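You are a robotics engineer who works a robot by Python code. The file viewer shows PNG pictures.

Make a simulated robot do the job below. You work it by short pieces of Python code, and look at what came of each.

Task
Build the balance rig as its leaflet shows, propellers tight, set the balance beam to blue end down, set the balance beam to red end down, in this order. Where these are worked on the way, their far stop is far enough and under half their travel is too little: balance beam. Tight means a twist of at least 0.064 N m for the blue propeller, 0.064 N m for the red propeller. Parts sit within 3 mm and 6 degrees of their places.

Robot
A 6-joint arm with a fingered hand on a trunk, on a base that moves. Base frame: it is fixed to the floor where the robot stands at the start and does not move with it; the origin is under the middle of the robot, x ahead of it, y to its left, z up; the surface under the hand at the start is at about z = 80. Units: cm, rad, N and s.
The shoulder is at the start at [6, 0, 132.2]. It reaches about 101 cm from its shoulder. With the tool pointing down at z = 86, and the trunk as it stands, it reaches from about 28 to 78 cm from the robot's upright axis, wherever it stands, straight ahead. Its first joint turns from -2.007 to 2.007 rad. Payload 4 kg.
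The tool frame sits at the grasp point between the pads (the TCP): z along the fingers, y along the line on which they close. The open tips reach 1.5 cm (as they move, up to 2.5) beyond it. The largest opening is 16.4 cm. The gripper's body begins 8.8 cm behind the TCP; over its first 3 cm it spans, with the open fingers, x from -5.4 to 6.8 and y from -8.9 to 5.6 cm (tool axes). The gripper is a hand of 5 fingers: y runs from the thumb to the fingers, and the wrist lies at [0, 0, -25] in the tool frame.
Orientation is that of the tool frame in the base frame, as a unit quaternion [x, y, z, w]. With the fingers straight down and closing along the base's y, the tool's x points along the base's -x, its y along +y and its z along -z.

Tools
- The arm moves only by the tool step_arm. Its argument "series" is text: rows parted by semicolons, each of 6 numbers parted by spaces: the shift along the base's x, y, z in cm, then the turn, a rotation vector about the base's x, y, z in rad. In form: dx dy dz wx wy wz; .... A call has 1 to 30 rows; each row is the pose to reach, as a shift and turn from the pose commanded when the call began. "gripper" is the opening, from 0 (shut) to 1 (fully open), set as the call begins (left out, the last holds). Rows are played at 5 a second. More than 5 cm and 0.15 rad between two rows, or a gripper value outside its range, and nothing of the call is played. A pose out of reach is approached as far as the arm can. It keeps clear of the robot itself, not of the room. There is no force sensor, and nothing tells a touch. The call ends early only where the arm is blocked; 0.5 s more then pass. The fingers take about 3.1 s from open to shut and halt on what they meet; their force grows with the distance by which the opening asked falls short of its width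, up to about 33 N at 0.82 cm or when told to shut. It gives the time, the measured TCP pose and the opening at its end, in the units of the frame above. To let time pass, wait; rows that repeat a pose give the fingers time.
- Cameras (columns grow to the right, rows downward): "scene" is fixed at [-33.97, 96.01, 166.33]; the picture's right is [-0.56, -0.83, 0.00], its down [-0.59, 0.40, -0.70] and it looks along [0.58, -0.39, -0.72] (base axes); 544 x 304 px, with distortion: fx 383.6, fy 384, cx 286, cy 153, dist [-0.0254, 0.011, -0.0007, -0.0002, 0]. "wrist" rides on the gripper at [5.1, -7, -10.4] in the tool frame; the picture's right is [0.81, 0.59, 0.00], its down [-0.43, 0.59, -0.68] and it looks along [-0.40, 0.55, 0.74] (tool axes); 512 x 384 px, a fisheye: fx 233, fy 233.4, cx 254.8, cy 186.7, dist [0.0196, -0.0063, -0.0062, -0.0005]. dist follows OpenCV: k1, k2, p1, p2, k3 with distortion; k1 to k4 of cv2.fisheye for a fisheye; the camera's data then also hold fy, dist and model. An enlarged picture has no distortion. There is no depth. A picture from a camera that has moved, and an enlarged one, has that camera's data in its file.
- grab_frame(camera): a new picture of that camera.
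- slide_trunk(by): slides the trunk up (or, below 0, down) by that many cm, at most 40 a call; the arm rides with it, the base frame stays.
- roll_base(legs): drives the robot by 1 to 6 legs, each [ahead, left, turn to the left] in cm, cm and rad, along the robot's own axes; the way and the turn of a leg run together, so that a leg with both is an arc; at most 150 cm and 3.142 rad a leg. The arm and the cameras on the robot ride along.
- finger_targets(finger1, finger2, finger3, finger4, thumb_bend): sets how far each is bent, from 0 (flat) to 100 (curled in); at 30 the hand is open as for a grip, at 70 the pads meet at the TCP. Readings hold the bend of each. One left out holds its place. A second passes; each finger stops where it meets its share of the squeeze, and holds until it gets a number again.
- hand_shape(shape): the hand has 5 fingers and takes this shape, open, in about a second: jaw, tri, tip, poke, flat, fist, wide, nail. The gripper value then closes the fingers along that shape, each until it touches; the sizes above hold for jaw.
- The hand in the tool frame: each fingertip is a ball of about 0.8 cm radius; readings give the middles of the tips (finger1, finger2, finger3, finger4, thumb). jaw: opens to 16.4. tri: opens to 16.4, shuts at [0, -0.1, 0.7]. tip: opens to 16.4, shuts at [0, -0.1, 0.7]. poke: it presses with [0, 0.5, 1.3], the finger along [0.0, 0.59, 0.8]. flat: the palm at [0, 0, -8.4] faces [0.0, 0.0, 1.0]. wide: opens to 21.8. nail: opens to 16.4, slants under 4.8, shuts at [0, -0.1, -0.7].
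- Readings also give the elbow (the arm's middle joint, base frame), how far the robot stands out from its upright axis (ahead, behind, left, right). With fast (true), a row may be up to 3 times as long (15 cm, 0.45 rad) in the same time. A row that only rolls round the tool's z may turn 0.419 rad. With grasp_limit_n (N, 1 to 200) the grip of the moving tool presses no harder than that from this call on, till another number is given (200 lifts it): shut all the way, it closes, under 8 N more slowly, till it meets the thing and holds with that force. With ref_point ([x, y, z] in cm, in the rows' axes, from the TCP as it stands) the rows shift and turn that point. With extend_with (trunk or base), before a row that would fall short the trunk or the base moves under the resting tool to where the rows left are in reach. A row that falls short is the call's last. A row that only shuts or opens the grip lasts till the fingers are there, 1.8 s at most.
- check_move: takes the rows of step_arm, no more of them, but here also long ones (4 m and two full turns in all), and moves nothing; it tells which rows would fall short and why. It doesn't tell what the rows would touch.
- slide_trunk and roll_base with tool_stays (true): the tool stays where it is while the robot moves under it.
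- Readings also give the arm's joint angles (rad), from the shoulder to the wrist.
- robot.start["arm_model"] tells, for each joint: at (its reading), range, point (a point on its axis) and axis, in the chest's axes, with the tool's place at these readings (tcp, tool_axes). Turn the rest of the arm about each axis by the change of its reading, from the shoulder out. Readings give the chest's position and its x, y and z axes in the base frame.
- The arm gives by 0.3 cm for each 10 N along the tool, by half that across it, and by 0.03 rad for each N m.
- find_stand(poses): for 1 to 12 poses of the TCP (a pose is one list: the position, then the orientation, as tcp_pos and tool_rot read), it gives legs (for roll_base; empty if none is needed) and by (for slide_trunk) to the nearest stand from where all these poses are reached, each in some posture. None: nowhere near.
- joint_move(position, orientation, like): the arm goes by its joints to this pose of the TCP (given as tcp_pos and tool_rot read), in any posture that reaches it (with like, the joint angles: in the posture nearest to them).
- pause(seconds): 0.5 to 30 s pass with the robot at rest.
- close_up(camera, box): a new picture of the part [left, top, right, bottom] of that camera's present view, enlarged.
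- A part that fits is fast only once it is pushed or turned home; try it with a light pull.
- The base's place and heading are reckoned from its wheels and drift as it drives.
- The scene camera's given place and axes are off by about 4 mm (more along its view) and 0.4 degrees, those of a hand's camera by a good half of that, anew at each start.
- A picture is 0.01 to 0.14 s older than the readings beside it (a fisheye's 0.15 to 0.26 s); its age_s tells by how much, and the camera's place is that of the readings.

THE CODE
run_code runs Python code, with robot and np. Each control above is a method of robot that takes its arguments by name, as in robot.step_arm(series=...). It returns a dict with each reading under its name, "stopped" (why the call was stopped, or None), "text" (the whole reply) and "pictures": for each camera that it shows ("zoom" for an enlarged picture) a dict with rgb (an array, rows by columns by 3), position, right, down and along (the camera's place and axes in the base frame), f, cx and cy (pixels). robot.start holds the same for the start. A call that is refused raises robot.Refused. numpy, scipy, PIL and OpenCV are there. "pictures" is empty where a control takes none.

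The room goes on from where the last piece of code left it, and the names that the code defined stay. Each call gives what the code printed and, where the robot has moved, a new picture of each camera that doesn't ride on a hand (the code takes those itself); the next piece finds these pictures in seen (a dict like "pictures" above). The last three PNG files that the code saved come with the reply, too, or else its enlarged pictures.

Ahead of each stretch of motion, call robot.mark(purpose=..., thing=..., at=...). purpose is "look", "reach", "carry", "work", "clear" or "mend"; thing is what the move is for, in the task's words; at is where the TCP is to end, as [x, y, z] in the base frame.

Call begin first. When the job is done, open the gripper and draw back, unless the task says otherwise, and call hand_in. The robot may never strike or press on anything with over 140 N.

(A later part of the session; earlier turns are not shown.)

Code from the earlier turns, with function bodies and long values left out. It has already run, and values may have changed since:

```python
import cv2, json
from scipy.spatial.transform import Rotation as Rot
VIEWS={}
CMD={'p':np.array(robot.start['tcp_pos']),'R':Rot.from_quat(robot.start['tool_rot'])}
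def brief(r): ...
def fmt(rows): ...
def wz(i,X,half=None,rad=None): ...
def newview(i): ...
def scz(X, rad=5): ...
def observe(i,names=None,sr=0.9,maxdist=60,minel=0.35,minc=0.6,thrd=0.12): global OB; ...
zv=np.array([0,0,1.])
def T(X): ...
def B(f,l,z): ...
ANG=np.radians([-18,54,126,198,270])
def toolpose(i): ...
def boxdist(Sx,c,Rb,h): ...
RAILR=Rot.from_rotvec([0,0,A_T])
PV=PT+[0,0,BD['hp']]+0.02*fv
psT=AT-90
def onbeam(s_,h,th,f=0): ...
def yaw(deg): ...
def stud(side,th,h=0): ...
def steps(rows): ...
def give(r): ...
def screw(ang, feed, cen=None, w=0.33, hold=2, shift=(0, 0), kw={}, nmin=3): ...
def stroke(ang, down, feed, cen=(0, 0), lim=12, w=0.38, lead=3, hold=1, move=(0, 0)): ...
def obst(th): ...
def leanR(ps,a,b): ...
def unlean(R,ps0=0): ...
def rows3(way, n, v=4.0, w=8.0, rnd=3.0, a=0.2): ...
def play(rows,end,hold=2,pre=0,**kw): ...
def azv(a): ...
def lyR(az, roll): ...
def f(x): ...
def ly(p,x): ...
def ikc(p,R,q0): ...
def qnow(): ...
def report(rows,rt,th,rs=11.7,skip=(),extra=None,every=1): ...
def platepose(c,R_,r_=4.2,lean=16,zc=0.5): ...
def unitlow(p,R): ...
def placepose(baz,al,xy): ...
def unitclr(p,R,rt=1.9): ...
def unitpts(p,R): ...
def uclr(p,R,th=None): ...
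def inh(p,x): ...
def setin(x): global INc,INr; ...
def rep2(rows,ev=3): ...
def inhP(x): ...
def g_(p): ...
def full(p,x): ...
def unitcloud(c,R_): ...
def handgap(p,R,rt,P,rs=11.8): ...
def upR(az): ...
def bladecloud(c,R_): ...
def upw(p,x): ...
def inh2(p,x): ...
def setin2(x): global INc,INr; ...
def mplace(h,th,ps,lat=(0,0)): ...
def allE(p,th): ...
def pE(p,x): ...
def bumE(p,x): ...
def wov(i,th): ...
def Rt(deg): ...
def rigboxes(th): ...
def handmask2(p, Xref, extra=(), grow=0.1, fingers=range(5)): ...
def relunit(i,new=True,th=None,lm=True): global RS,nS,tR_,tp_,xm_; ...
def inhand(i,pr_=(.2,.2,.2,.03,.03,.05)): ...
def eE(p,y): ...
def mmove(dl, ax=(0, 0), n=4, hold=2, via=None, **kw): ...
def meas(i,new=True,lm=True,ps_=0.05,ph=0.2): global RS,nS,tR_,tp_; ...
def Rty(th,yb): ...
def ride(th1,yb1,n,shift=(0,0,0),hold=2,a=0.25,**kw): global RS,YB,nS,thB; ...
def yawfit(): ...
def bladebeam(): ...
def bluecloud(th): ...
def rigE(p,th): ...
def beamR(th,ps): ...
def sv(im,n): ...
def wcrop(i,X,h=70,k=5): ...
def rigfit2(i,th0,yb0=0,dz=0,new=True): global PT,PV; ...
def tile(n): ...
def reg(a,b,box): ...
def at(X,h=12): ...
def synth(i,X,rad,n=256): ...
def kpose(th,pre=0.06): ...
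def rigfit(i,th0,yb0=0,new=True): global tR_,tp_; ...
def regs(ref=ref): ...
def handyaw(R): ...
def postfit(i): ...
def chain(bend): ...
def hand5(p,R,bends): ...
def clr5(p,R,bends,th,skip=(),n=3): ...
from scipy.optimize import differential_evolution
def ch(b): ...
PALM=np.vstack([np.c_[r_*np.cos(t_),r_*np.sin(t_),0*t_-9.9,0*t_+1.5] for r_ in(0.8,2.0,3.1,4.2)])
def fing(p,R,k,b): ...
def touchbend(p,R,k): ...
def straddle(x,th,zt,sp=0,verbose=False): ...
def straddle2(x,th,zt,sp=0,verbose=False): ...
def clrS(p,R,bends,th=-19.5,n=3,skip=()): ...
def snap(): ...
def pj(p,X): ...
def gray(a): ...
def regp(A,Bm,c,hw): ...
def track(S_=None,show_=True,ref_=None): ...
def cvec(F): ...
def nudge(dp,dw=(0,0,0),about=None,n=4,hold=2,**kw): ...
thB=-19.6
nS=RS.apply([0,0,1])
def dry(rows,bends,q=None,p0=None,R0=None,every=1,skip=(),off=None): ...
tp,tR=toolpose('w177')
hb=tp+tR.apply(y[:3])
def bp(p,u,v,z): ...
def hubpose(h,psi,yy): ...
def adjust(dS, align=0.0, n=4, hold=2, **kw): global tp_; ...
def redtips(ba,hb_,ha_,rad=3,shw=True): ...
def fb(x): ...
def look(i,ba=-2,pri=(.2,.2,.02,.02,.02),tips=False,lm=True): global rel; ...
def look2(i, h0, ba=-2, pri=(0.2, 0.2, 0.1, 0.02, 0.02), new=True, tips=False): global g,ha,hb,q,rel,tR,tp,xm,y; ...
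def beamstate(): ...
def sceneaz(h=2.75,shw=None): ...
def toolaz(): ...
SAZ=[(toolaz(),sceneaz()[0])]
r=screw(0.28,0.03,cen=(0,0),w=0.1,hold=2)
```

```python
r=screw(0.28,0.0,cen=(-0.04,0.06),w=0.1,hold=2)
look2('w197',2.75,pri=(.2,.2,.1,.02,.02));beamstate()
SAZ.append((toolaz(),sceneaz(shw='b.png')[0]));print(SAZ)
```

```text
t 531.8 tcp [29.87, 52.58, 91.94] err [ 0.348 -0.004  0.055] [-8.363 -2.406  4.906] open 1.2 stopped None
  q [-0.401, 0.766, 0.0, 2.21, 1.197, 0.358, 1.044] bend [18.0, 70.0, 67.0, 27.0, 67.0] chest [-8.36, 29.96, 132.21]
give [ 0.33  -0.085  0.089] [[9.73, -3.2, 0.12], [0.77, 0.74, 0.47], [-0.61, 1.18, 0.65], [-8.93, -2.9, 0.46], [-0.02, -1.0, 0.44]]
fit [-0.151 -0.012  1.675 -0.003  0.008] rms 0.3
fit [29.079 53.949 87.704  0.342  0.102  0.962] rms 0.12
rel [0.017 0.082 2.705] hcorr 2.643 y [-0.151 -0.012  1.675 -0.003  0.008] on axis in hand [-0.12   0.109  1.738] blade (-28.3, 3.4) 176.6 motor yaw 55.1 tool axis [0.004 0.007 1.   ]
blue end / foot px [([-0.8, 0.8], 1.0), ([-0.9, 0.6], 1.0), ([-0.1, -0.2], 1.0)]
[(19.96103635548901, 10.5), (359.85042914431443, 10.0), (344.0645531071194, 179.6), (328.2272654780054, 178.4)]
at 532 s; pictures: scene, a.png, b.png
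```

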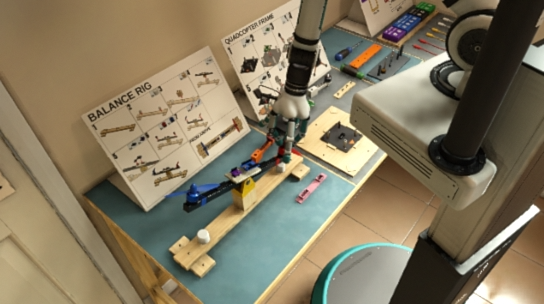

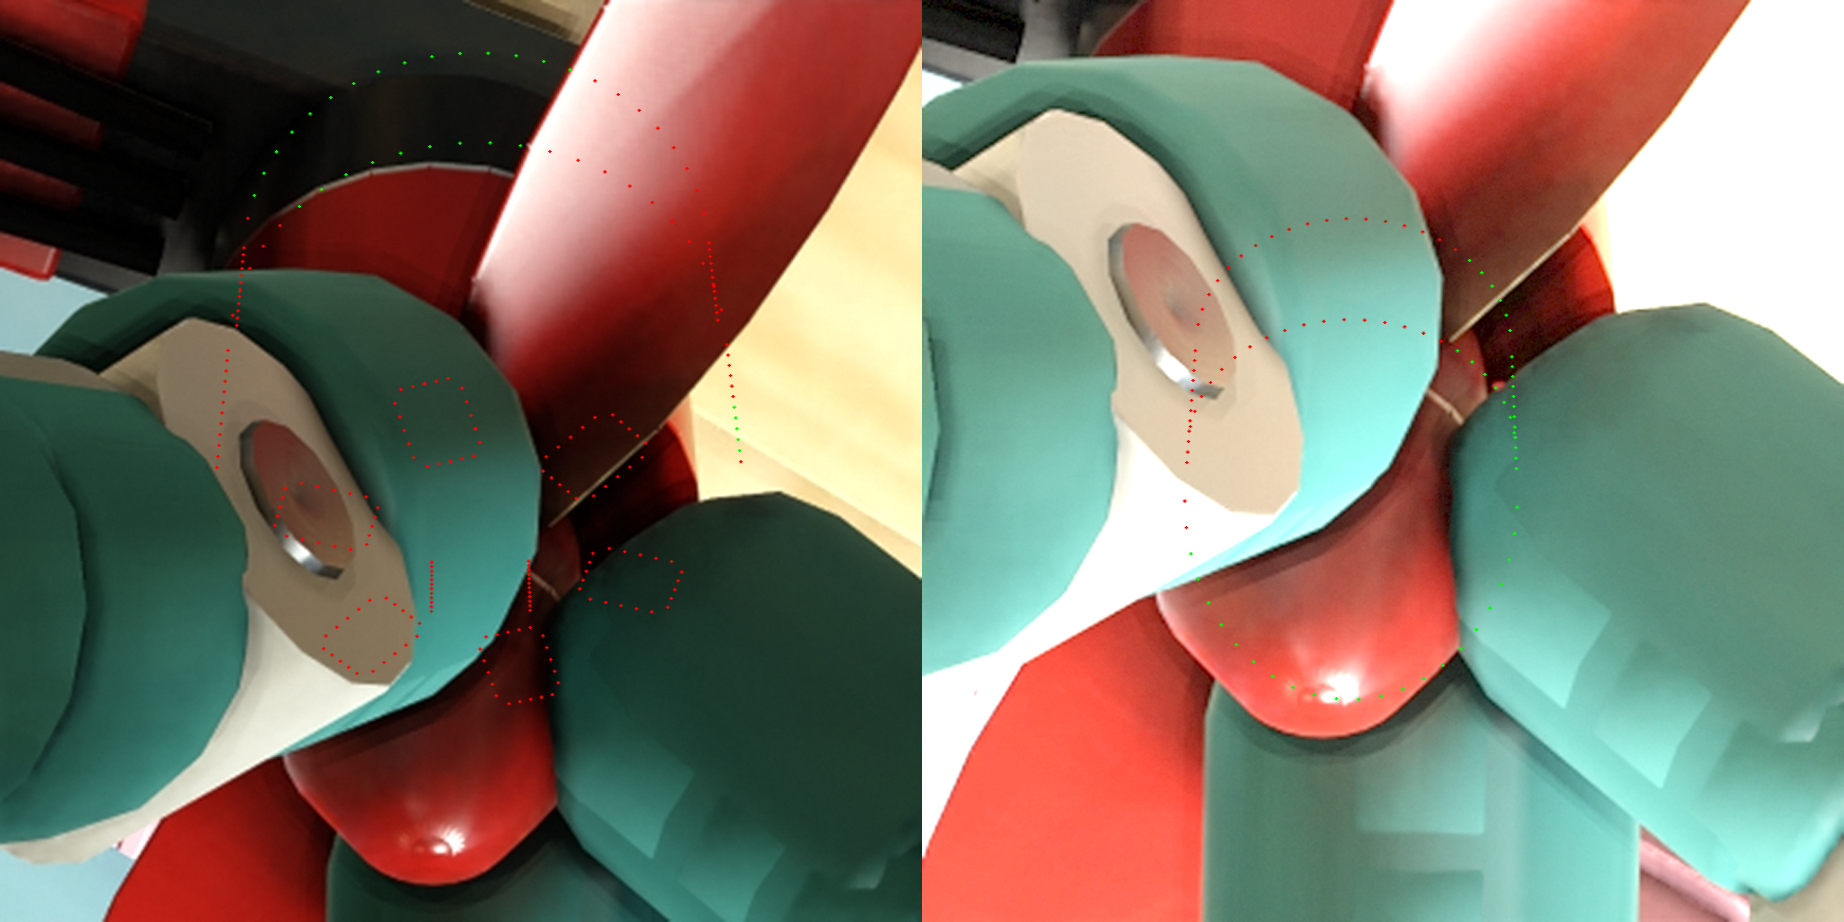

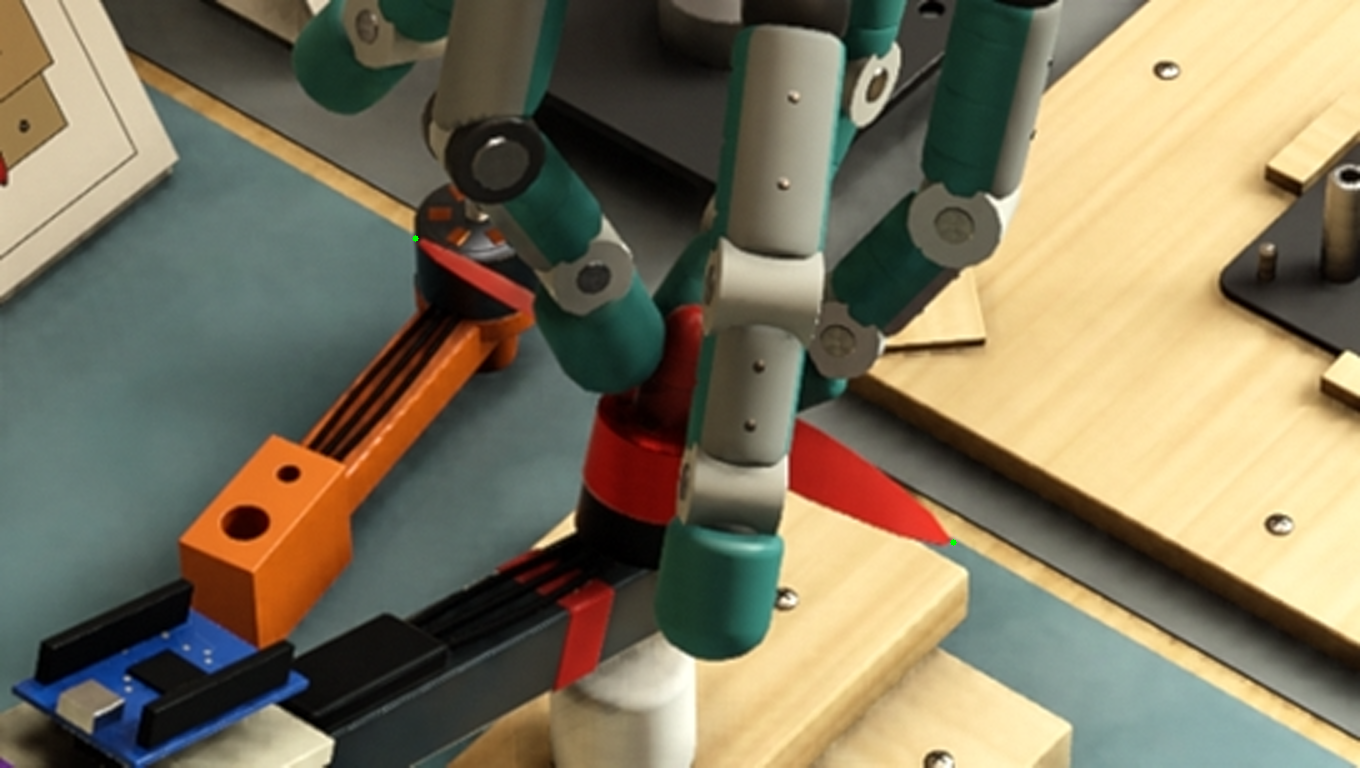

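```python
robot.mark(purpose='clear',thing='red propeller',at=[round(float(a),1) for a in CMD['p']+6*nS])
z=CMD['R'].apply([0,0,1]);rows=np.array([np.r_[-z*h_,-z*0.49*u] for u,h_ in((0.05,0),(0.35,0),(0.75,0),(1,0.0),(1,0.0),(1,0.0))])
R_=Rot.from_rotvec(rows[-1,3:])*CMD['R']
r=robot.step_arm(series=fmt(rows),gripper=0.36);CMD['p']=CMD['p']+rows[-1,:3];CMD['R']=R_;brief(r);print(give(r),r['fingertips'])
y=np.array([0,0,1.7,0,0.]);look2('w198',2.75,pri=(.2,.2,.1,.02,.02));beamstate()
SAZ.append((toolaz(),sceneaz(shw='b.png')[0]));print(SAZ)
sv(cv2.resize(VIEWS['w198']['rgb'],None,fx=2,fy=2,interpolation=cv2.INTER_CUBIC),'c.png')
```

```text
t 533.5 tcp [29.6, 52.55, 91.91] err [ 0.078 -0.034  0.025] [-10.164  -5.322  -5.677] open 5.95 stopped None
  q [-0.403, 0.766, 0.0, 2.213, 1.218, 0.358, 0.541] bend [8.0, 56.0, 56.0, 4.0, 55.0] chest [-8.38, 29.98, 132.2]
[ 0.064 -0.044  0.043] [[10.95, -3.54, -0.69], [2.15, 2.98, 0.54], [-2.12, 2.97, 0.7], [-11.01, -3.53, -0.83], [-0.06, -3.8, 0.55]]
fit [-0.179  0.008  1.693 -0.002  0.009] rms 0.55
fit [28.824 54.02  87.668  0.339  0.11   0.956] rms 0.26
rel [ 0.054 -0.025  2.738] hcorr 2.715 y [-0.179  0.008  1.693 -0.002  0.009] on axis in hand [-0.229  0.025  1.717] blade (-2.8, 4.0) 178.6 motor yaw 54.8 tool axis [0.001 0.005 1.   ]
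blue end / foot px [([0.0, 0.0], 1.0), ([-0.0, -0.0], 1.0), ([-0.0, -0.0], 1.0)]
[(19.96103635548901, 10.5), (359.85042914431443, 10.0), (344.0645531071194, 179.6), (328.2272654780054, 178.4), (355.77453757684674, 178.6)]
at 533 s; pictures: scene, a.png, b.png, c.png
```

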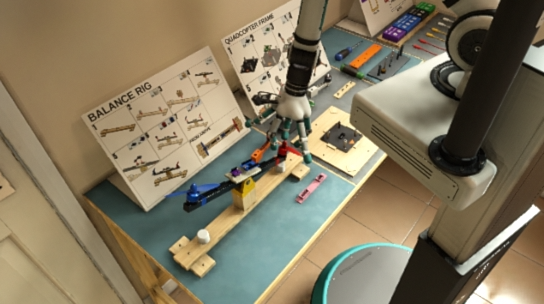

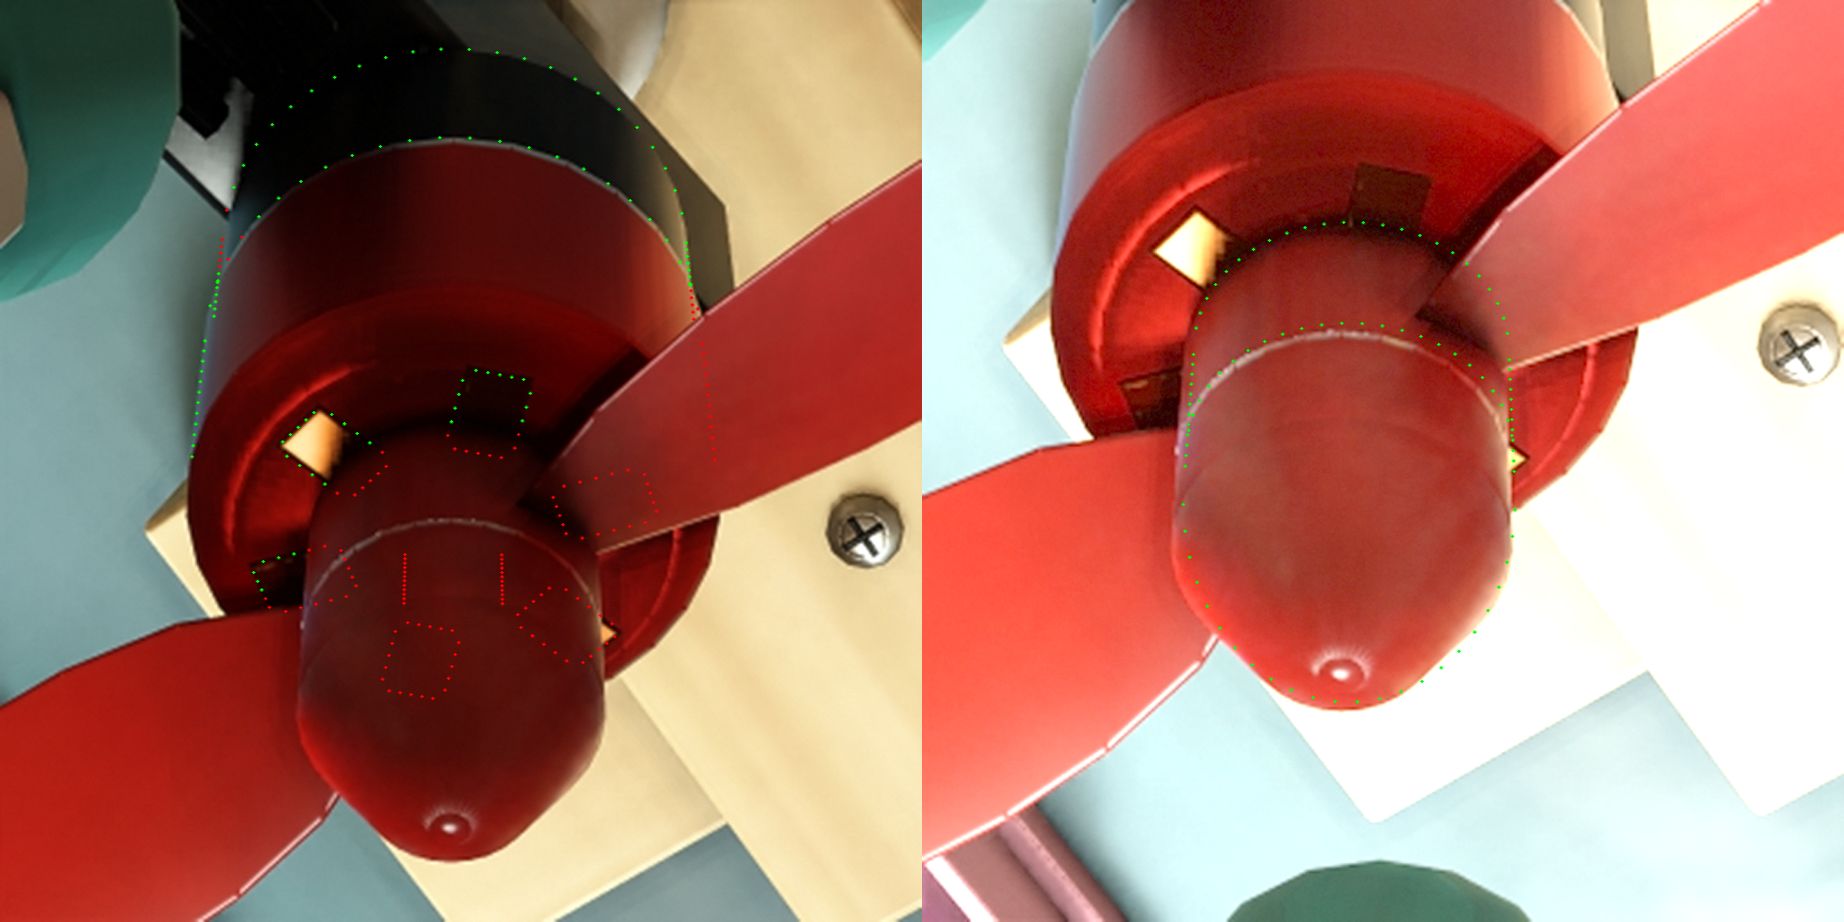

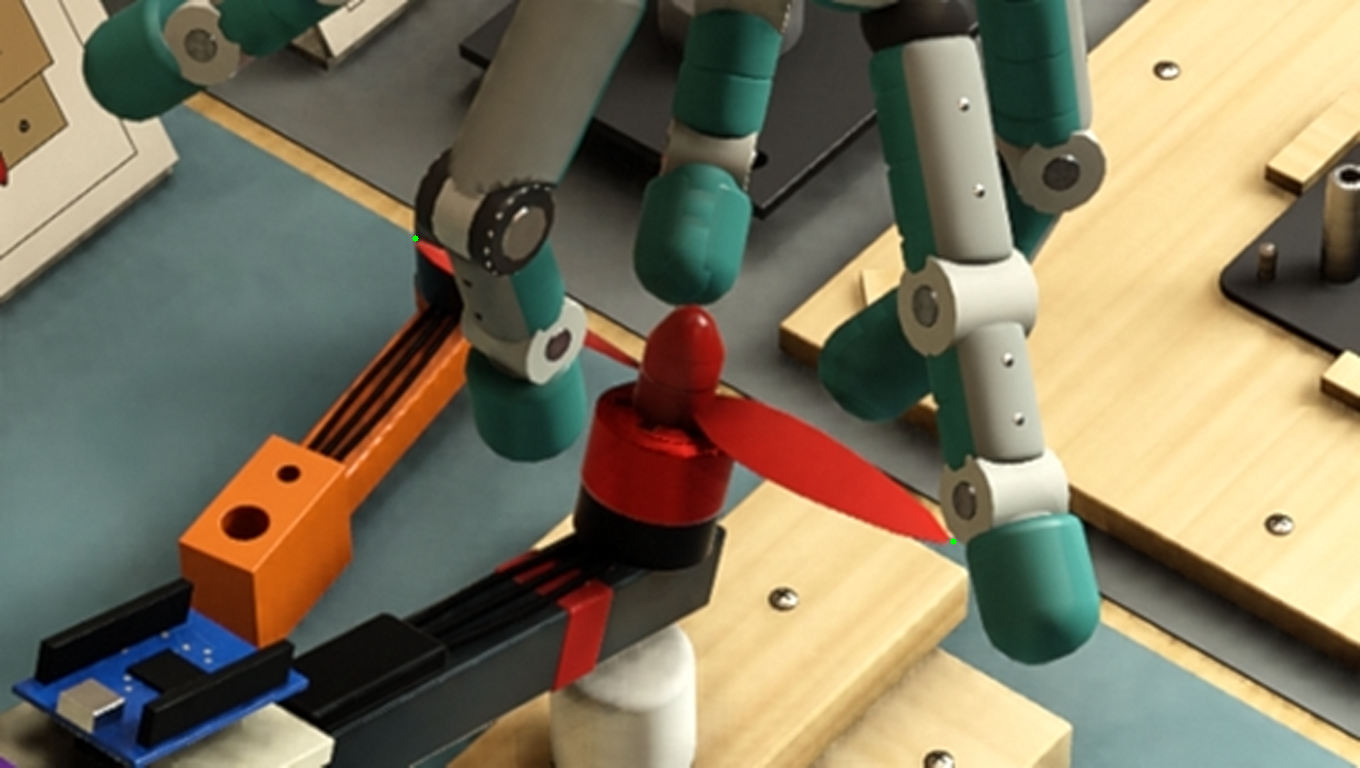

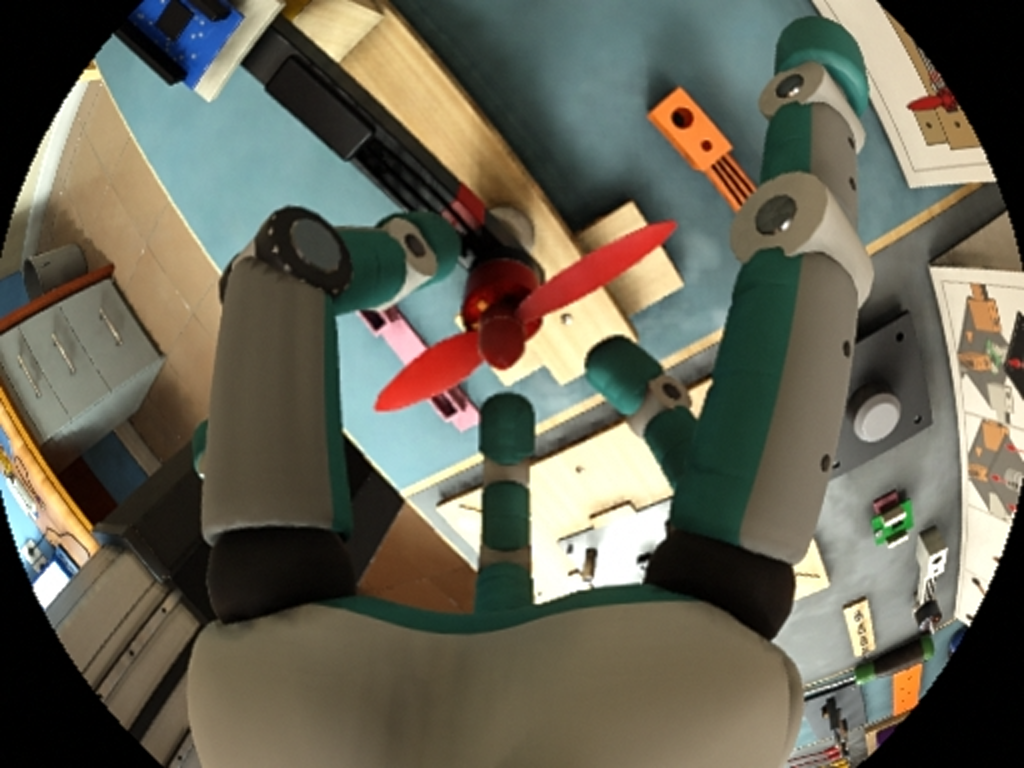

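```python
def propcloud(side,th,az):
    P=[];a=np.radians(az);e=np.array([np.cos(a),np.sin(a),0]);w=np.array([-e[1],e[0],0])
    for r_ in np.arange(0.8,6.6,0.3):
        hw=np.interp(r_,[0.8,2.8,4.5,6.5],[0.45,0.8,0.7,0.15])
        for sg in(1,-1):
            for u in(-1,0,1):
                for dh in(0.25,0.72): P.append(sg*r_*e+u*hw*w+[0,0,2.7+dh])
    for t in np.arange(12)*np.pi/6:
        for r_,h in((1.39,0.2),(1.39,1),(1.39,1.8),(1.39,2.7),(.74,3.3),(.74,3.95),(.5,4.5),(.1,4.85)): P.append([r_*np.cos(t),r_*np.sin(t),h])
    return stud(side,th)+(Rt(th)*RAILR).apply(np.array(P))
def clrP(p,R,bends,th,n=3,skip=('esc',)):
    parts={'palm':np.c_[p+R.apply(PALM[:,:3]),PALM[:,3]],'cam':np.c_[p+R.apply([[5.3,-7.3,-10.8],[4,-5.5,-13]]),[2.0,1.3]]}
    for k in range(5): parts[k]=fing(p,R,k,bends[k])
    O={k:b for k,b in obst(th).items() if k not in skip+('rprop','rmot','stud')}
    d=[(round(float(boxdist(S_,*b)),2),a,k) for a,S_ in parts.items() for k,b in O.items()]
    for nm,P in(('blue',propcloud(1,th,72.5)),('red',propcloud(-1,th,178.6))):
        d+=[(round(float((np.linalg.norm(S_[:,None,:3]-P[None],axis=2)-S_[:,3:4]).min()),2),a,nm) for a,S_ in parts.items()]
    return sorted(d,key=lambda a:a[0])[:n]
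def ppose(s_,th,dps,gap=0,f=0): return onbeam(s_,1.38+1.47+gap,th,f),Rt(th)*yaw(psT+dps)
for s_,ths in((7.6,(-19.6,20)),(8.4,(-19.6,20)),(-8.4,(20,-19.6))):
    for dps in (-180,-135,-90,-45,0,45,90):
        print(s_,dps,[min([clrP(*ppose(s_,th,dps),[sp,69,69,sp,69],th,1,skip=('esc','beam'))[0] for sp in(0,27)],key=lambda a:a[0]) for th in ths])
# where the pads are
newview('w199');W=VIEWS['w199'];wv=wz('w199',onbeam(-8,1.38,thB),rad=4)
zs=scz(onbeam(8,1.38,thB),3.5);a=cv2.resize(zs['rgb'],None,fx=2.5,fy=2.5,interpolation=cv2.INTER_CUBIC)
for s_ in(6,9.9):
    for f_ in(-.7,.7): cv2.circle(a,tuple(((pj(zs,onbeam(s_,1.38,thB,f_))+.5)*2.5).astype(int)),3,(0,255,0),-1)
sv(np.clip(255*(a/255.)**0.6,0,255).astype(np.uint8),'b.png')
```

```text
7.6 -180 [(0.1, 0, 'deck'), (0.1, 0, 'deck')]
7.6 -135 [(-0.4, 1, 'pur'), (-0.4, 1, 'pur')]
7.6 -90 [(0.26, 1, 'pur'), (0.26, 1, 'pur')]
7.6 -45 [(-0.4, 2, 'pur'), (-0.4, 2, 'pur')]
7.6 0 [(0.1, 3, 'deck'), (0.1, 3, 'deck')]
7.6 45 [(0.68, 4, 'pur'), (0.68, 4, 'pur')]
7.6 90 [(-0.59, 1, 'blue'), (-0.59, 1, 'blue')]
8.4 -180 [(-0.56, 2, 'blue'), (-0.56, 2, 'blue')]
8.4 -135 [(0.25, 1, 'pur'), (0.25, 1, 'pur')]
8.4 -90 [(-0.11, 4, 'blue'), (-0.11, 4, 'blue')]
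8.4 -45 [(-0.96, 4, 'blue'), (-0.96, 4, 'blue')]
8.4 0 [(0.1, 3, 'deck'), (0.1, 3, 'deck')]
8.4 45 [(0.31, 1, 'blue'), (0.31, 1, 'blue')]
8.4 90 [(-1.03, 1, 'blue'), (-1.03, 1, 'blue')]
-8.4 -180 [(-0.9, 0, 'red'), (-0.9, 0, 'red')]
-8.4 -135 [(0.93, 4, 'blu'), (0.93, 4, 'blu')]
-8.4 -90 [(-0.03, 4, 'blu'), (-0.03, 4, 'blu')]
-8.4 -45 [(0.93, 4, 'blu'), (0.93, 4, 'blu')]
-8.4 0 [(-0.89, 3, 'red'), (-0.89, 3, 'red')]
-8.4 45 [(-0.89, 3, 'red'), (-0.89, 3, 'red')]
-8.4 90 [(0.54, 1, 'blu'), (0.54, 1, 'blu')]
at 533 s; pictures: b.png
```

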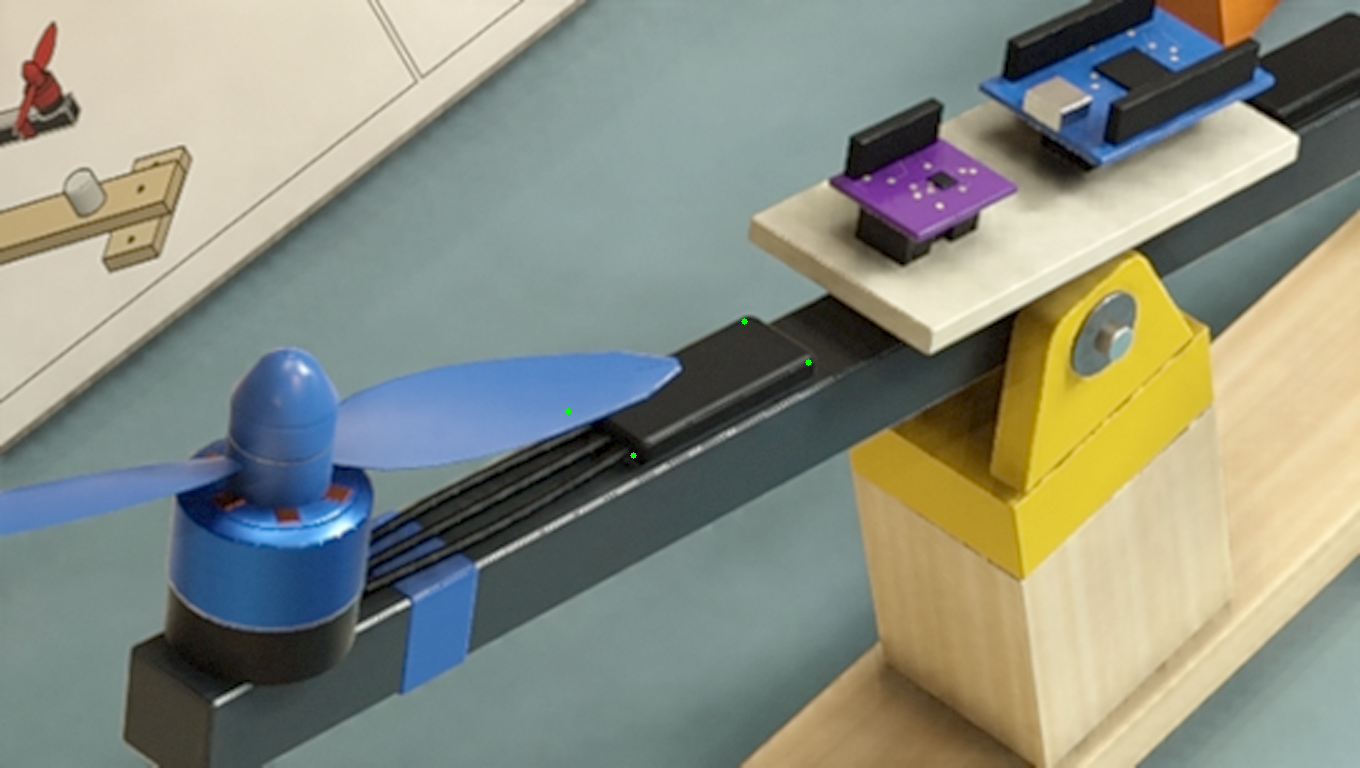

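```python
for side,ss in((1,(7.6,7.9,8.2,8.5,8.8)),(-1,(-8.2,-8.6,-9.0))):
    print('side',side,ss)
    for dps in range(-170,70,10):
        o=[min([clrP(*ppose(s_,0,dps),[sp,69,69,sp,69],0,1,skip=('esc','beam'))[0] for sp in(0,15)],key=lambda a:a[0]) for s_ in ss]
        print(dps,[(a,c) for a,b,c in o])
```

```text
side 1 (7.6, 7.9, 8.2, 8.5, 8.8)
-170 [(-0.76, 'blue'), (-0.8, 'blue'), (-0.79, 'blue'), (-0.8, 'blue'), (-0.92, 'blue')]
-160 [(-1.0, 'blue'), (-0.97, 'blue'), (-0.99, 'blue'), (-0.85, 'blue'), (-0.77, 'blue')]
-150 [(-0.18, 'pur'), (-0.03, 'blue'), (0.05, 'blue'), (0.17, 'blue'), (0.26, 'blue')]
-140 [(-0.35, 'pur'), (-0.11, 'pur'), (0.13, 'pur'), (0.38, 'pur'), (0.65, 'pur')]
-130 [(-0.42, 'pur'), (-0.17, 'pur'), (0.06, 'pur'), (0.31, 'pur'), (0.58, 'pur')]
-120 [(-0.41, 'pur'), (-0.16, 'pur'), (0.06, 'pur'), (0.32, 'pur'), (0.58, 'pur')]
-110 [(-0.32, 'pur'), (-0.09, 'pur'), (0.15, 'pur'), (0.41, 'pur'), (0.67, 'pur')]
-100 [(-0.12, 'pur'), (0.12, 'pur'), (0.36, 'pur'), (0.31, 'blue'), (0.18, 'blue')]
-90 [(0.26, 'pur'), (0.15, 'blue'), (-0.0, 'blue'), (-0.16, 'blue'), (-0.28, 'blue')]
-80 [(-0.12, 'pur'), (-0.24, 'blue'), (-0.39, 'blue'), (-0.52, 'blue'), (-0.63, 'blue')]
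-70 [(-0.42, 'blue'), (-0.55, 'blue'), (-0.65, 'blue'), (-0.78, 'blue'), (-0.94, 'blue')]
-60 [(-0.63, 'blue'), (-0.72, 'blue'), (-0.88, 'blue'), (-1.03, 'blue'), (-1.01, 'blue')]
-50 [(-0.46, 'blue'), (-0.69, 'blue'), (-0.98, 'blue'), (-1.0, 'blue'), (-1.03, 'blue')]
-40 [(-0.35, 'pur'), (-0.29, 'blue'), (-0.55, 'blue'), (-0.84, 'blue'), (-1.05, 'blue')]
-30 [(-0.18, 'pur'), (-0.12, 'blue'), (-0.21, 'blue'), (-0.35, 'blue'), (-0.6, 'blue')]
-20 [(-1.0, 'blue'), (-0.97, 'blue'), (-0.99, 'blue'), (-0.88, 'blue'), (-0.83, 'blue')]
-10 [(-0.63, 'blue'), (-0.49, 'blue'), (-0.41, 'blue'), (-0.34, 'blue'), (-0.23, 'blue')]
0 [(0.56, 'blu'), (0.56, 'blu'), (0.56, 'blu'), (0.56, 'blu'), (0.56, 'blu')]
10 [(-0.99, 'blu'), (-0.99, 'blu'), (-0.99, 'blu'), (-0.99, 'blu'), (-0.99, 'blu')]
20 [(-1.36, 'blu'), (-1.36, 'blu'), (-1.36, 'blu'), (-1.36, 'blu'), (-1.36, 'blu')]
30 [(-0.37, 'blu'), (-0.37, 'blu'), (-0.37, 'blu'), (-0.37, 'blu'), (-0.37, 'blu')]
40 [(0.93, 'pur'), (0.81, 'blue'), (0.65, 'blue'), (0.51, 'blue'), (0.39, 'blue')]
50 [(0.45, 'pur'), (0.32, 'blue'), (0.17, 'blue'), (0.03, 'blue'), (-0.11, 'blue')]
60 [(0.02, 'pur'), (-0.1, 'blue'), (-0.24, 'blue'), (-0.37, 'blue'), (-0.51, 'blue')]
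side -1 (-8.2, -8.6, -9.0)
-170 [(-0.87, 'red'), (-0.88, 'red'), (-0.84, 'red')]
-160 [(-1.28, 'pur'), (-1.04, 'pur'), (-0.96, 'pur')]
-150 [(0.06, 'pur'), (-0.01, 'blu'), (-0.23, 'blu')]
-140 [(1.0, 'blu'), (1.14, 'blu'), (1.14, 'blu')]
-130 [(0.53, 'blu'), (0.88, 'blu'), (1.24, 'blu')]
-120 [(0.16, 'blu'), (0.5, 'blu'), (0.87, 'blu')]
-110 [(-0.04, 'blu'), (0.29, 'blu'), (0.65, 'blu')]
-100 [(-0.14, 'blu'), (0.17, 'blu'), (0.52, 'blu')]
-90 [(-0.17, 'blu'), (0.13, 'blu'), (0.48, 'blu')]
-80 [(-0.14, 'blu'), (0.17, 'blu'), (0.52, 'blu')]
-70 [(-0.04, 'blu'), (0.29, 'blu'), (0.65, 'blu')]
-60 [(0.16, 'blu'), (0.5, 'blu'), (0.87, 'blu')]
-50 [(0.53, 'blu'), (0.88, 'blu'), (1.24, 'blu')]
-40 [(1.0, 'blu'), (1.14, 'blu'), (1.14, 'blu')]
-30 [(0.06, 'pur'), (-0.01, 'blu'), (-0.23, 'blu')]
-20 [(-1.28, 'pur'), (-1.04, 'pur'), (-0.96, 'pur')]
-10 [(-0.87, 'red'), (-0.86, 'red'), (-0.85, 'red')]
0 [(-0.86, 'red'), (-0.78, 'red'), (-0.48, 'red')]
10 [(-0.62, 'red'), (-0.35, 'red'), (-0.12, 'red')]
20 [(-0.99, 'red'), (-0.82, 'red'), (-0.56, 'red')]
30 [(-0.87, 'red'), (-0.56, 'red'), (-0.27, 'red')]
40 [(-0.85, 'red'), (-0.85, 'red'), (-0.72, 'red')]
50 [(-0.89, 'red'), (-0.87, 'red'), (-0.87, 'red')]
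60 [(-0.16, 'blu'), (-0.22, 'red'), (-0.58, 'red')]
at 533 s; pictures: none, as the robot has not moved
```

```python
pUp=CMD['p']+5.0*nS
robot.mark(purpose='clear',thing='red propeller',at=[round(float(a),1) for a in pUp])
ul=unlean(CMD['R'],psT-94);CMD['psi']=ul[0];print(ul)
rows,end=rows3([(pUp,*ul)],n=6,a=0.35)
r=play(rows,end,hold=0)
beamstate();print(sceneaz(shw='b.png'))
def ppose2(s_,th,dps,gap=0,f=0,la=0,lb=0):
    R=Rt(th)*leanR(psT+dps,la,lb);n=Rt(th).apply(zv)
    low=min((R.apply(ch(69)[-1,0]*np.array([np.cos(ANG[k]),np.sin(ANG[k]),0])+[0,0,0.62])@n) for k in(1,2,4))
    return onbeam(s_,1.38+0.85-low+gap,th,f),R
def sc_(x):
    return -min(clrP(*ppose2(x[0],0,x[1]+e,0,x[2],x[3],x[4]),[sp,69,69,sp,69],0,1,skip=('esc','beam'))[0][0] for sp,e in((0,0),(15,-3),(15,3)))
from scipy.optimize import minimize
for x0,bd in(([7.6,42,0,0,0],[(7.2,8.8),(30,55),(-.2,.3),(-6,6),(-6,6)]),([-8.7,-43,0,0,0],[(-9.0,-8),(-60,-35),(-.2,.2),(-6,6),(-6,6)])):
    o=differential_evolution(sc_,bd,seed=0,maxiter=5,popsize=5,polish=False,x0=x0);print(-sc_(x0),o.x.round(2),-o.fun)
```

```text
(np.float64(-166.06357259704038), np.float64(19.745935767116997), np.float64(0.5174028721292232))
t 535.1 tcp [30.12, 51.09, 96.54] err [ 0.083  0.103 -0.055] [-10.164  -5.322  -5.677] open 5.97 stopped None
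  q [-0.36, 0.625, 0.0, 2.267, 0.99, 0.405, 0.744] bend [3.0, 56.0, 56.0, 0.0, 55.0] chest [-8.4, 29.97, 132.2]
  tips [[11.01, -3.53, -0.8], [2.15, 2.98, 0.54], [-2.12, 2.97, 0.7], [-11.2, -3.78, -1.03], [-0.06, -3.8, 0.55]]
blue end / foot px [([0.1, -0.0], 1.0), ([-0.0, 0.0], 1.0), ([0.0, 0.0], 1.0)]
(179.0, 4.1)
0.68 [ 7.8  39.92  0.29 -4.14  5.07] 0.96
1.14 [ -8.98 -43.61   0.19   4.63   0.42] 1.55
at 535 s; pictures: scene, b.png
```

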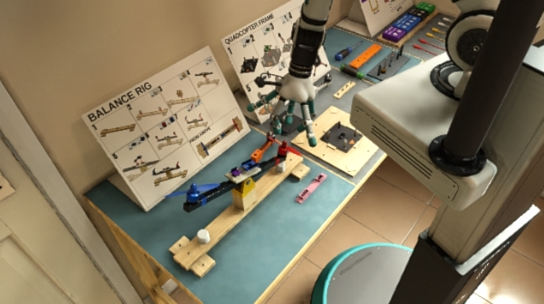

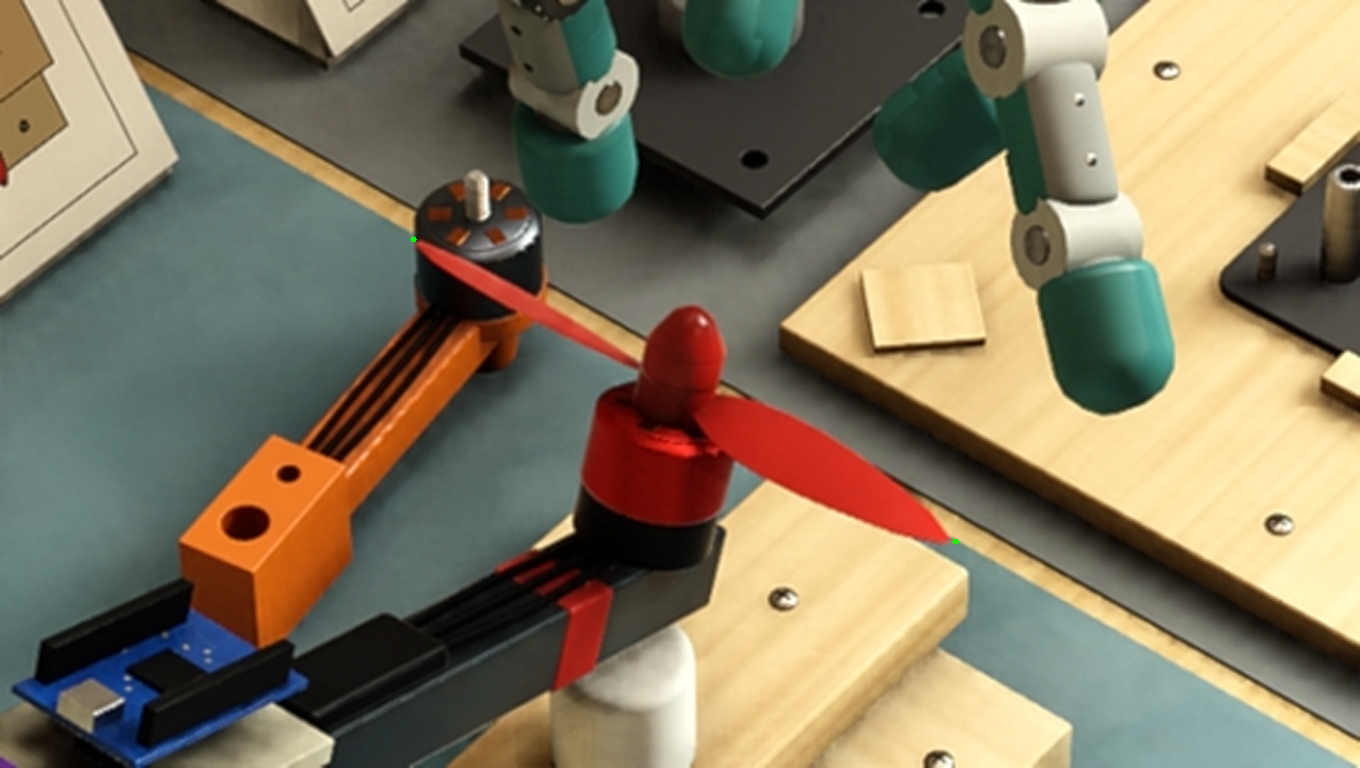

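```python
a=robot.close_up(camera='scene',box=[170,105,250,165])['pictures']['zoom']['rgb']
b=robot.close_up(camera='scene',box=[120,120,205,195])['pictures']['zoom']['rgb']
c=scz(B(42.85,59.6,90),19)['rgb']
def up(a,h): return cv2.resize(a,(int(a.shape[1]*h/a.shape[0]),h),interpolation=cv2.INTER_CUBIC)
sv(np.hstack([up(b,760),up(a,760)]),'a.png');sv(up(c,800),'b.png')
```

```text
at 535 s; pictures: a.png, b.png
```

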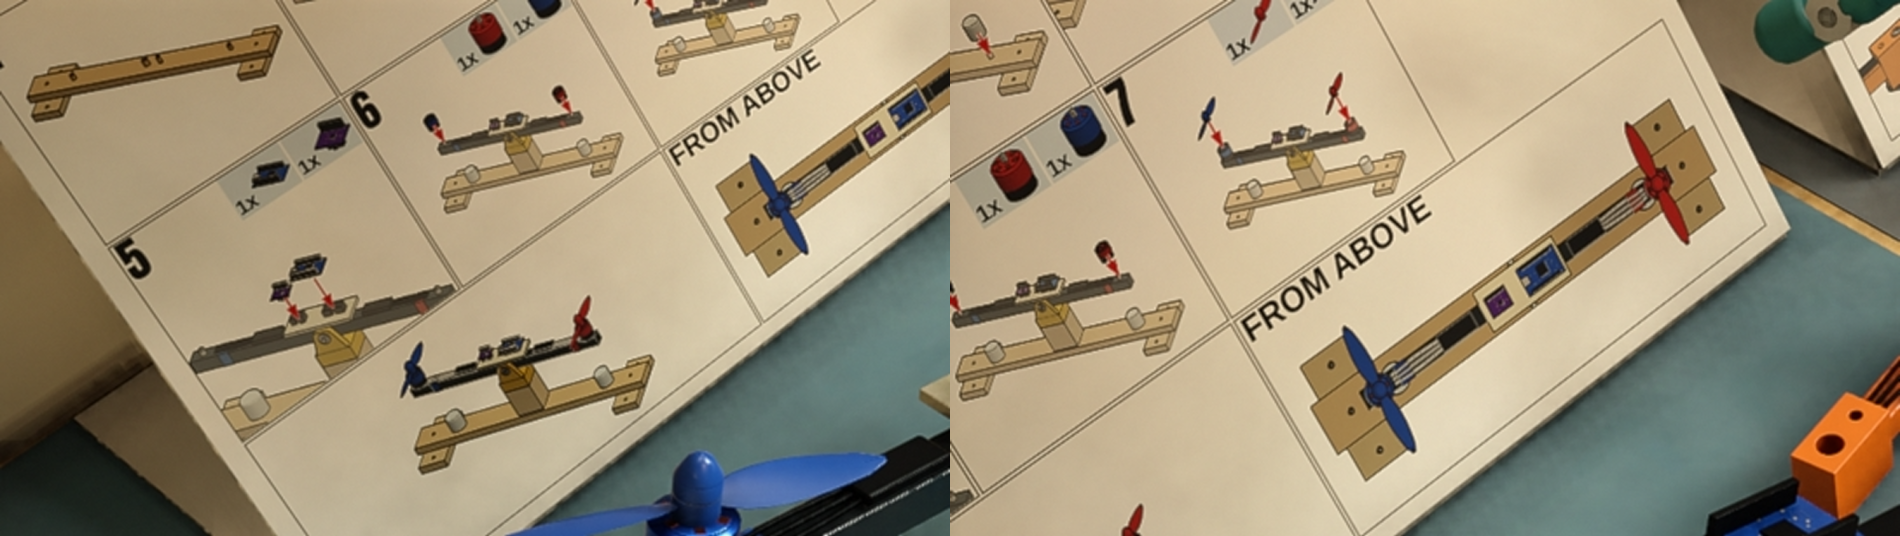

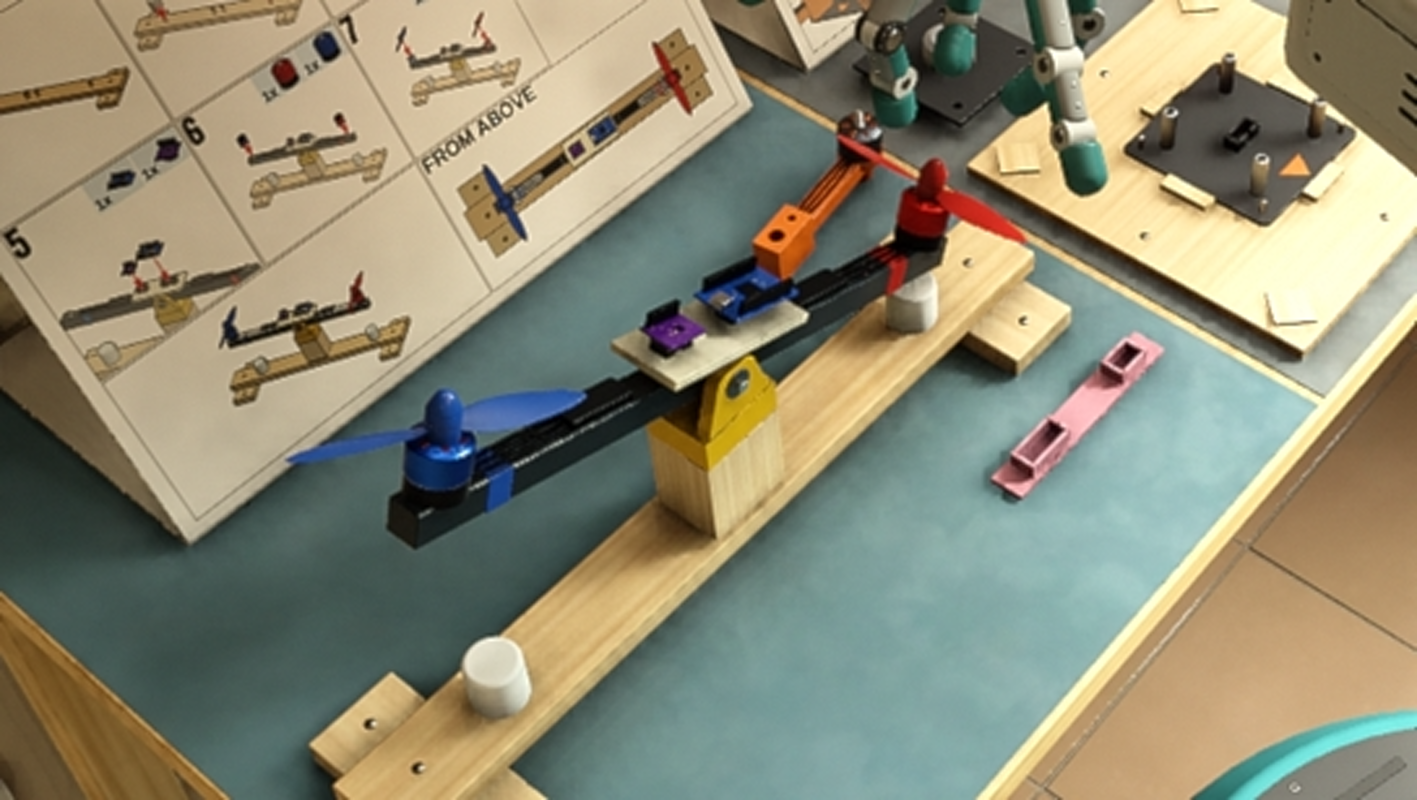

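```python
def inbeam(X,th): return (Rt(th)*RAILR).inv().apply(np.asarray(X)-PV)
XB=dict(s_=7.8,dps=40,f=0.2,la=-4,lb=3)
def pb(th,gap=0): return ppose2(XB['s_'],th,XB['dps'],gap,XB['f'],XB['la'],XB['lb'])
p,R=pb(thB);print([inbeam(fing(p,R,k,69)[-1,:3],thB).round(2) for k in range(5)],clrP(p,R,[8,69,69,8,69],thB,4,skip=('esc','beam')))
offP=B(0.0,0.25,0)-B(0,0,0)
def wp(p,R,ps): return (p-offP,*unlean(R,ps))
ps1=psT+40
way=[wp(onbeam(-6,10,thB),Rt(thB)*yaw(psT-35),psT-35),wp(*pb(thB,6.0),ps1),wp(*pb(thB,0.8),ps1)]
rows,end=rows3(way,n=26,rnd=2.0,a=0.18,w=14)
def dry2(rows,bends,ths,q=None,p0=None,R0=None,every=1,skip=('esc',)):
    q=qnow() if q is None else q;p0=CMD['p'] if p0 is None else p0;R0=R0 or CMD['R']
    for j,rw in enumerate(rows):
        p=p0+rw[:3];R=Rot.from_rotvec(rw[3:])*R0;q=ikc(p,R,q);th=ths[j] if np.ndim(ths) else ths
        if j%every==0 or j==len(rows)-1: print(j,inbeam(p+offP,th).round(1),q.round(2),clrP(p+offP,R,bends,th,2,skip=skip))
    return q
q1_=dry2(rows,[8,67,67,8,67],thB,every=2);print(steps(rows),robot.check_move(series=fmt(rows))['text'].split('\n')[0])
for th in(-19.6,-10,0,10,20.5): p,R=pb(th);q1_=ikc(p-offP,R,q1_);print(th,T(p).round(1),q1_.round(2),clrP(p,R,[8,69,69,8,69],th,2,skip=('esc','beam')))
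```

```text
[array([-0.69,  8.29,  2.31]), array([0.41, 8.73, 2.22]), array([1.17, 7.82, 2.25]), array([0.55, 6.82, 2.35]), array([-0.6 ,  7.11,  2.39])] [(1.01, 1, 'blue'), (1.11, 4, 'pur'), (1.29, 4, 'deck'), (1.8, 4, 'sB')]
0 [  0.2 -16.6  10.3] [-0.36  0.63  2.26  1.    0.41  0.72] [(3.18, 2, 'red'), (3.25, 1, 'red')]
2 [  0.2 -15.5  10.2] [-0.39  0.62  2.27  1.    0.41  0.64] [(3.05, 2, 'red'), (3.14, 1, 'red')]
4 [  0.1 -13.2  10.2] [-0.45  0.6   2.27  1.01  0.41  0.48] [(3.51, 2, 'red'), (3.89, 1, 'red')]
6 [  0.1 -10.6  10.1] [-0.51  0.58  2.26  1.    0.4   0.31] [(4.92, 2, 'red'), (5.8, 1, 'red')]
8 [ 0.  -8.  10.1] [-0.58  0.57  2.25  0.98  0.4   0.14] [(5.16, 4, 'blu'), (5.82, 1, 'blu')]
10 [ 0.  -5.4  9.9] [-0.64  0.55  2.24  0.94  0.4  -0.  ] [(4.47, 4, 'blu'), (4.54, 1, 'blu')]
12 [ 0.  -2.8  9.8] [-0.7   0.55  2.2   0.86  0.41 -0.1 ] [(4.24, 1, 'blu'), (4.27, 2, 'blu')]
14 [ 0.1 -0.2  9.5] [-0.76  0.55  2.16  0.77  0.42 -0.2 ] [(4.04, 1, 'blu'), (4.06, 2, 'blu')]
16 [0.1 2.4 9.3] [-0.82  0.55  2.12  0.69  0.44 -0.31] [(3.78, 1, 'pur'), (3.86, 2, 'pur')]
18 [0.2 5.  9.1] [-0.87  0.56  2.06  0.61  0.47 -0.42] [(3.69, 2, 'pur'), (3.76, 4, 'pur')]
20 [0.2 7.4 8.6] [-0.92  0.59  2.01  0.55  0.5  -0.55] [(3.77, 1, 'blue'), (3.86, 4, 'pur')]
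22 [0.2 7.8 5.7] [-0.94  0.66  1.97  0.58  0.47 -0.6 ] [(1.81, 1, 'blue'), (2.08, 4, 'pur')]
24 [0.2 7.8 3.9] [-0.95  0.7   1.95  0.61  0.44 -0.62] [(1.1, 1, 'blue'), (1.25, 4, 'pur')]
25 [0.2 7.8 3.7] [-0.95  0.71  1.94  0.61  0.44 -0.62] [(1.04, 1, 'blue'), (1.18, 4, 'pur')]
(np.float64(1.52), np.float64(0.125), np.float64(0.125)) every row is in reach
-19.6 [42.9 66.  97.9] [-0.96  0.73  1.93  0.63  0.43 -0.63] [(1.01, 1, 'blue'), (1.11, 4, 'pur')]
-10 [42.9 66.8 96.8] [-1.03  0.79  1.82  0.23  0.52 -0.18] [(1.01, 1, 'blue'), (1.11, 4, 'pur')]
0 [42.9 67.4 95.5] [-1.1   0.87  1.69 -0.02  0.67  0.11] [(1.01, 1, 'blue'), (1.11, 4, 'pur')]
10 [42.9 67.8 94.1] [-1.16  0.98  1.53 -0.16  0.86  0.27] [(1.01, 1, 'blue'), (1.11, 4, 'pur')]
20.5 [42.9 68.  92.5] [-1.2   1.12  1.35 -0.25  1.07  0.37] [(1.01, 1, 'blue'), (1.11, 4, 'pur')]
at 535 s; pictures: scene
```

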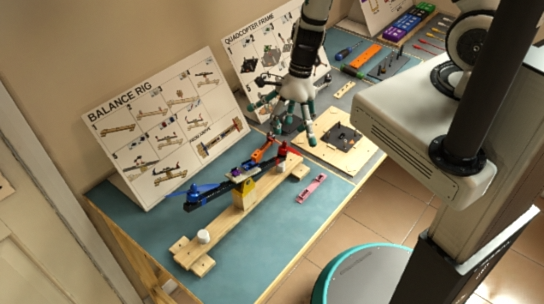

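```python
robot.mark(purpose='reach',thing='balance beam',at=[round(float(a),1) for a in pb(thB)[0]-offP])
rows,end=rows3(way,n=22,rnd=2.0,a=0.17,w=14);print(steps(rows))
r=play(rows,end,hold=1,gripper=0.03)
W=newview('w200');observe('w200');tp,tR=toolpose('w200');print('tool in beam',inbeam(tp,thB),'planned',inbeam(pb(thB,0.8)[0],thB),'tips',[inbeam(tp+tR.apply(t),thB).round(2) for t in r['fingertips']])
beamstate()
sv(np.hstack([cv2.resize(W['rgb'],(1024,768),interpolation=cv2.INTER_CUBIC),up(scz(onbeam(8,3,thB),7)['rgb'],768)[:,230:1130]]),'a.png')
```

```text
(np.float64(1.81), np.float64(0.146), np.float64(0.146))
t 540.0 tcp [22.23, 74.94, 98.83] err [-0.042 -0.116  0.167] [ 4.766 -3.265 -3.644] open 0.49 stopped None
  q [-0.944, 0.689, 0.0, 1.967, 0.642, 0.429, -0.653] bend [0.0, 69.0, 69.0, 8.0, 69.0] chest [-8.32, 30.31, 132.21]
  tips [[11.32, -3.69, -1.12], [0.7, 0.81, 0.64], [-0.68, 0.75, 0.6], [-10.99, -3.49, -0.75], [-0.01, -0.96, 0.72]]
pnp w200 [-0.023  0.138 -0.077] [ 0.354 -1.717  1.941] {'oh1': 0.01, 'oh2': 0.01, 'bp1': 0.02, 'footLF': 0.01, 'railL': 0.01, 'footLB': 0.0, 'footRF': 0.02, 'railR': 0.01}
tool in beam [0.173 7.751 3.791] planned [0.2   7.8   3.729] tips [array([-9.87, 14.14,  4.96]), array([0.31, 8.76, 3.08]), array([1.16, 7.67, 3.15]), array([ 4.59, -2.85,  5.03]), array([-0.59,  7.08,  3.15])]
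blue end / foot px [([0.6, 0.1], 0.97), ([-0.0, 0.1], 1.0), ([0.0, -0.0], 1.0)]
at 540 s; pictures: scene, a.png
```

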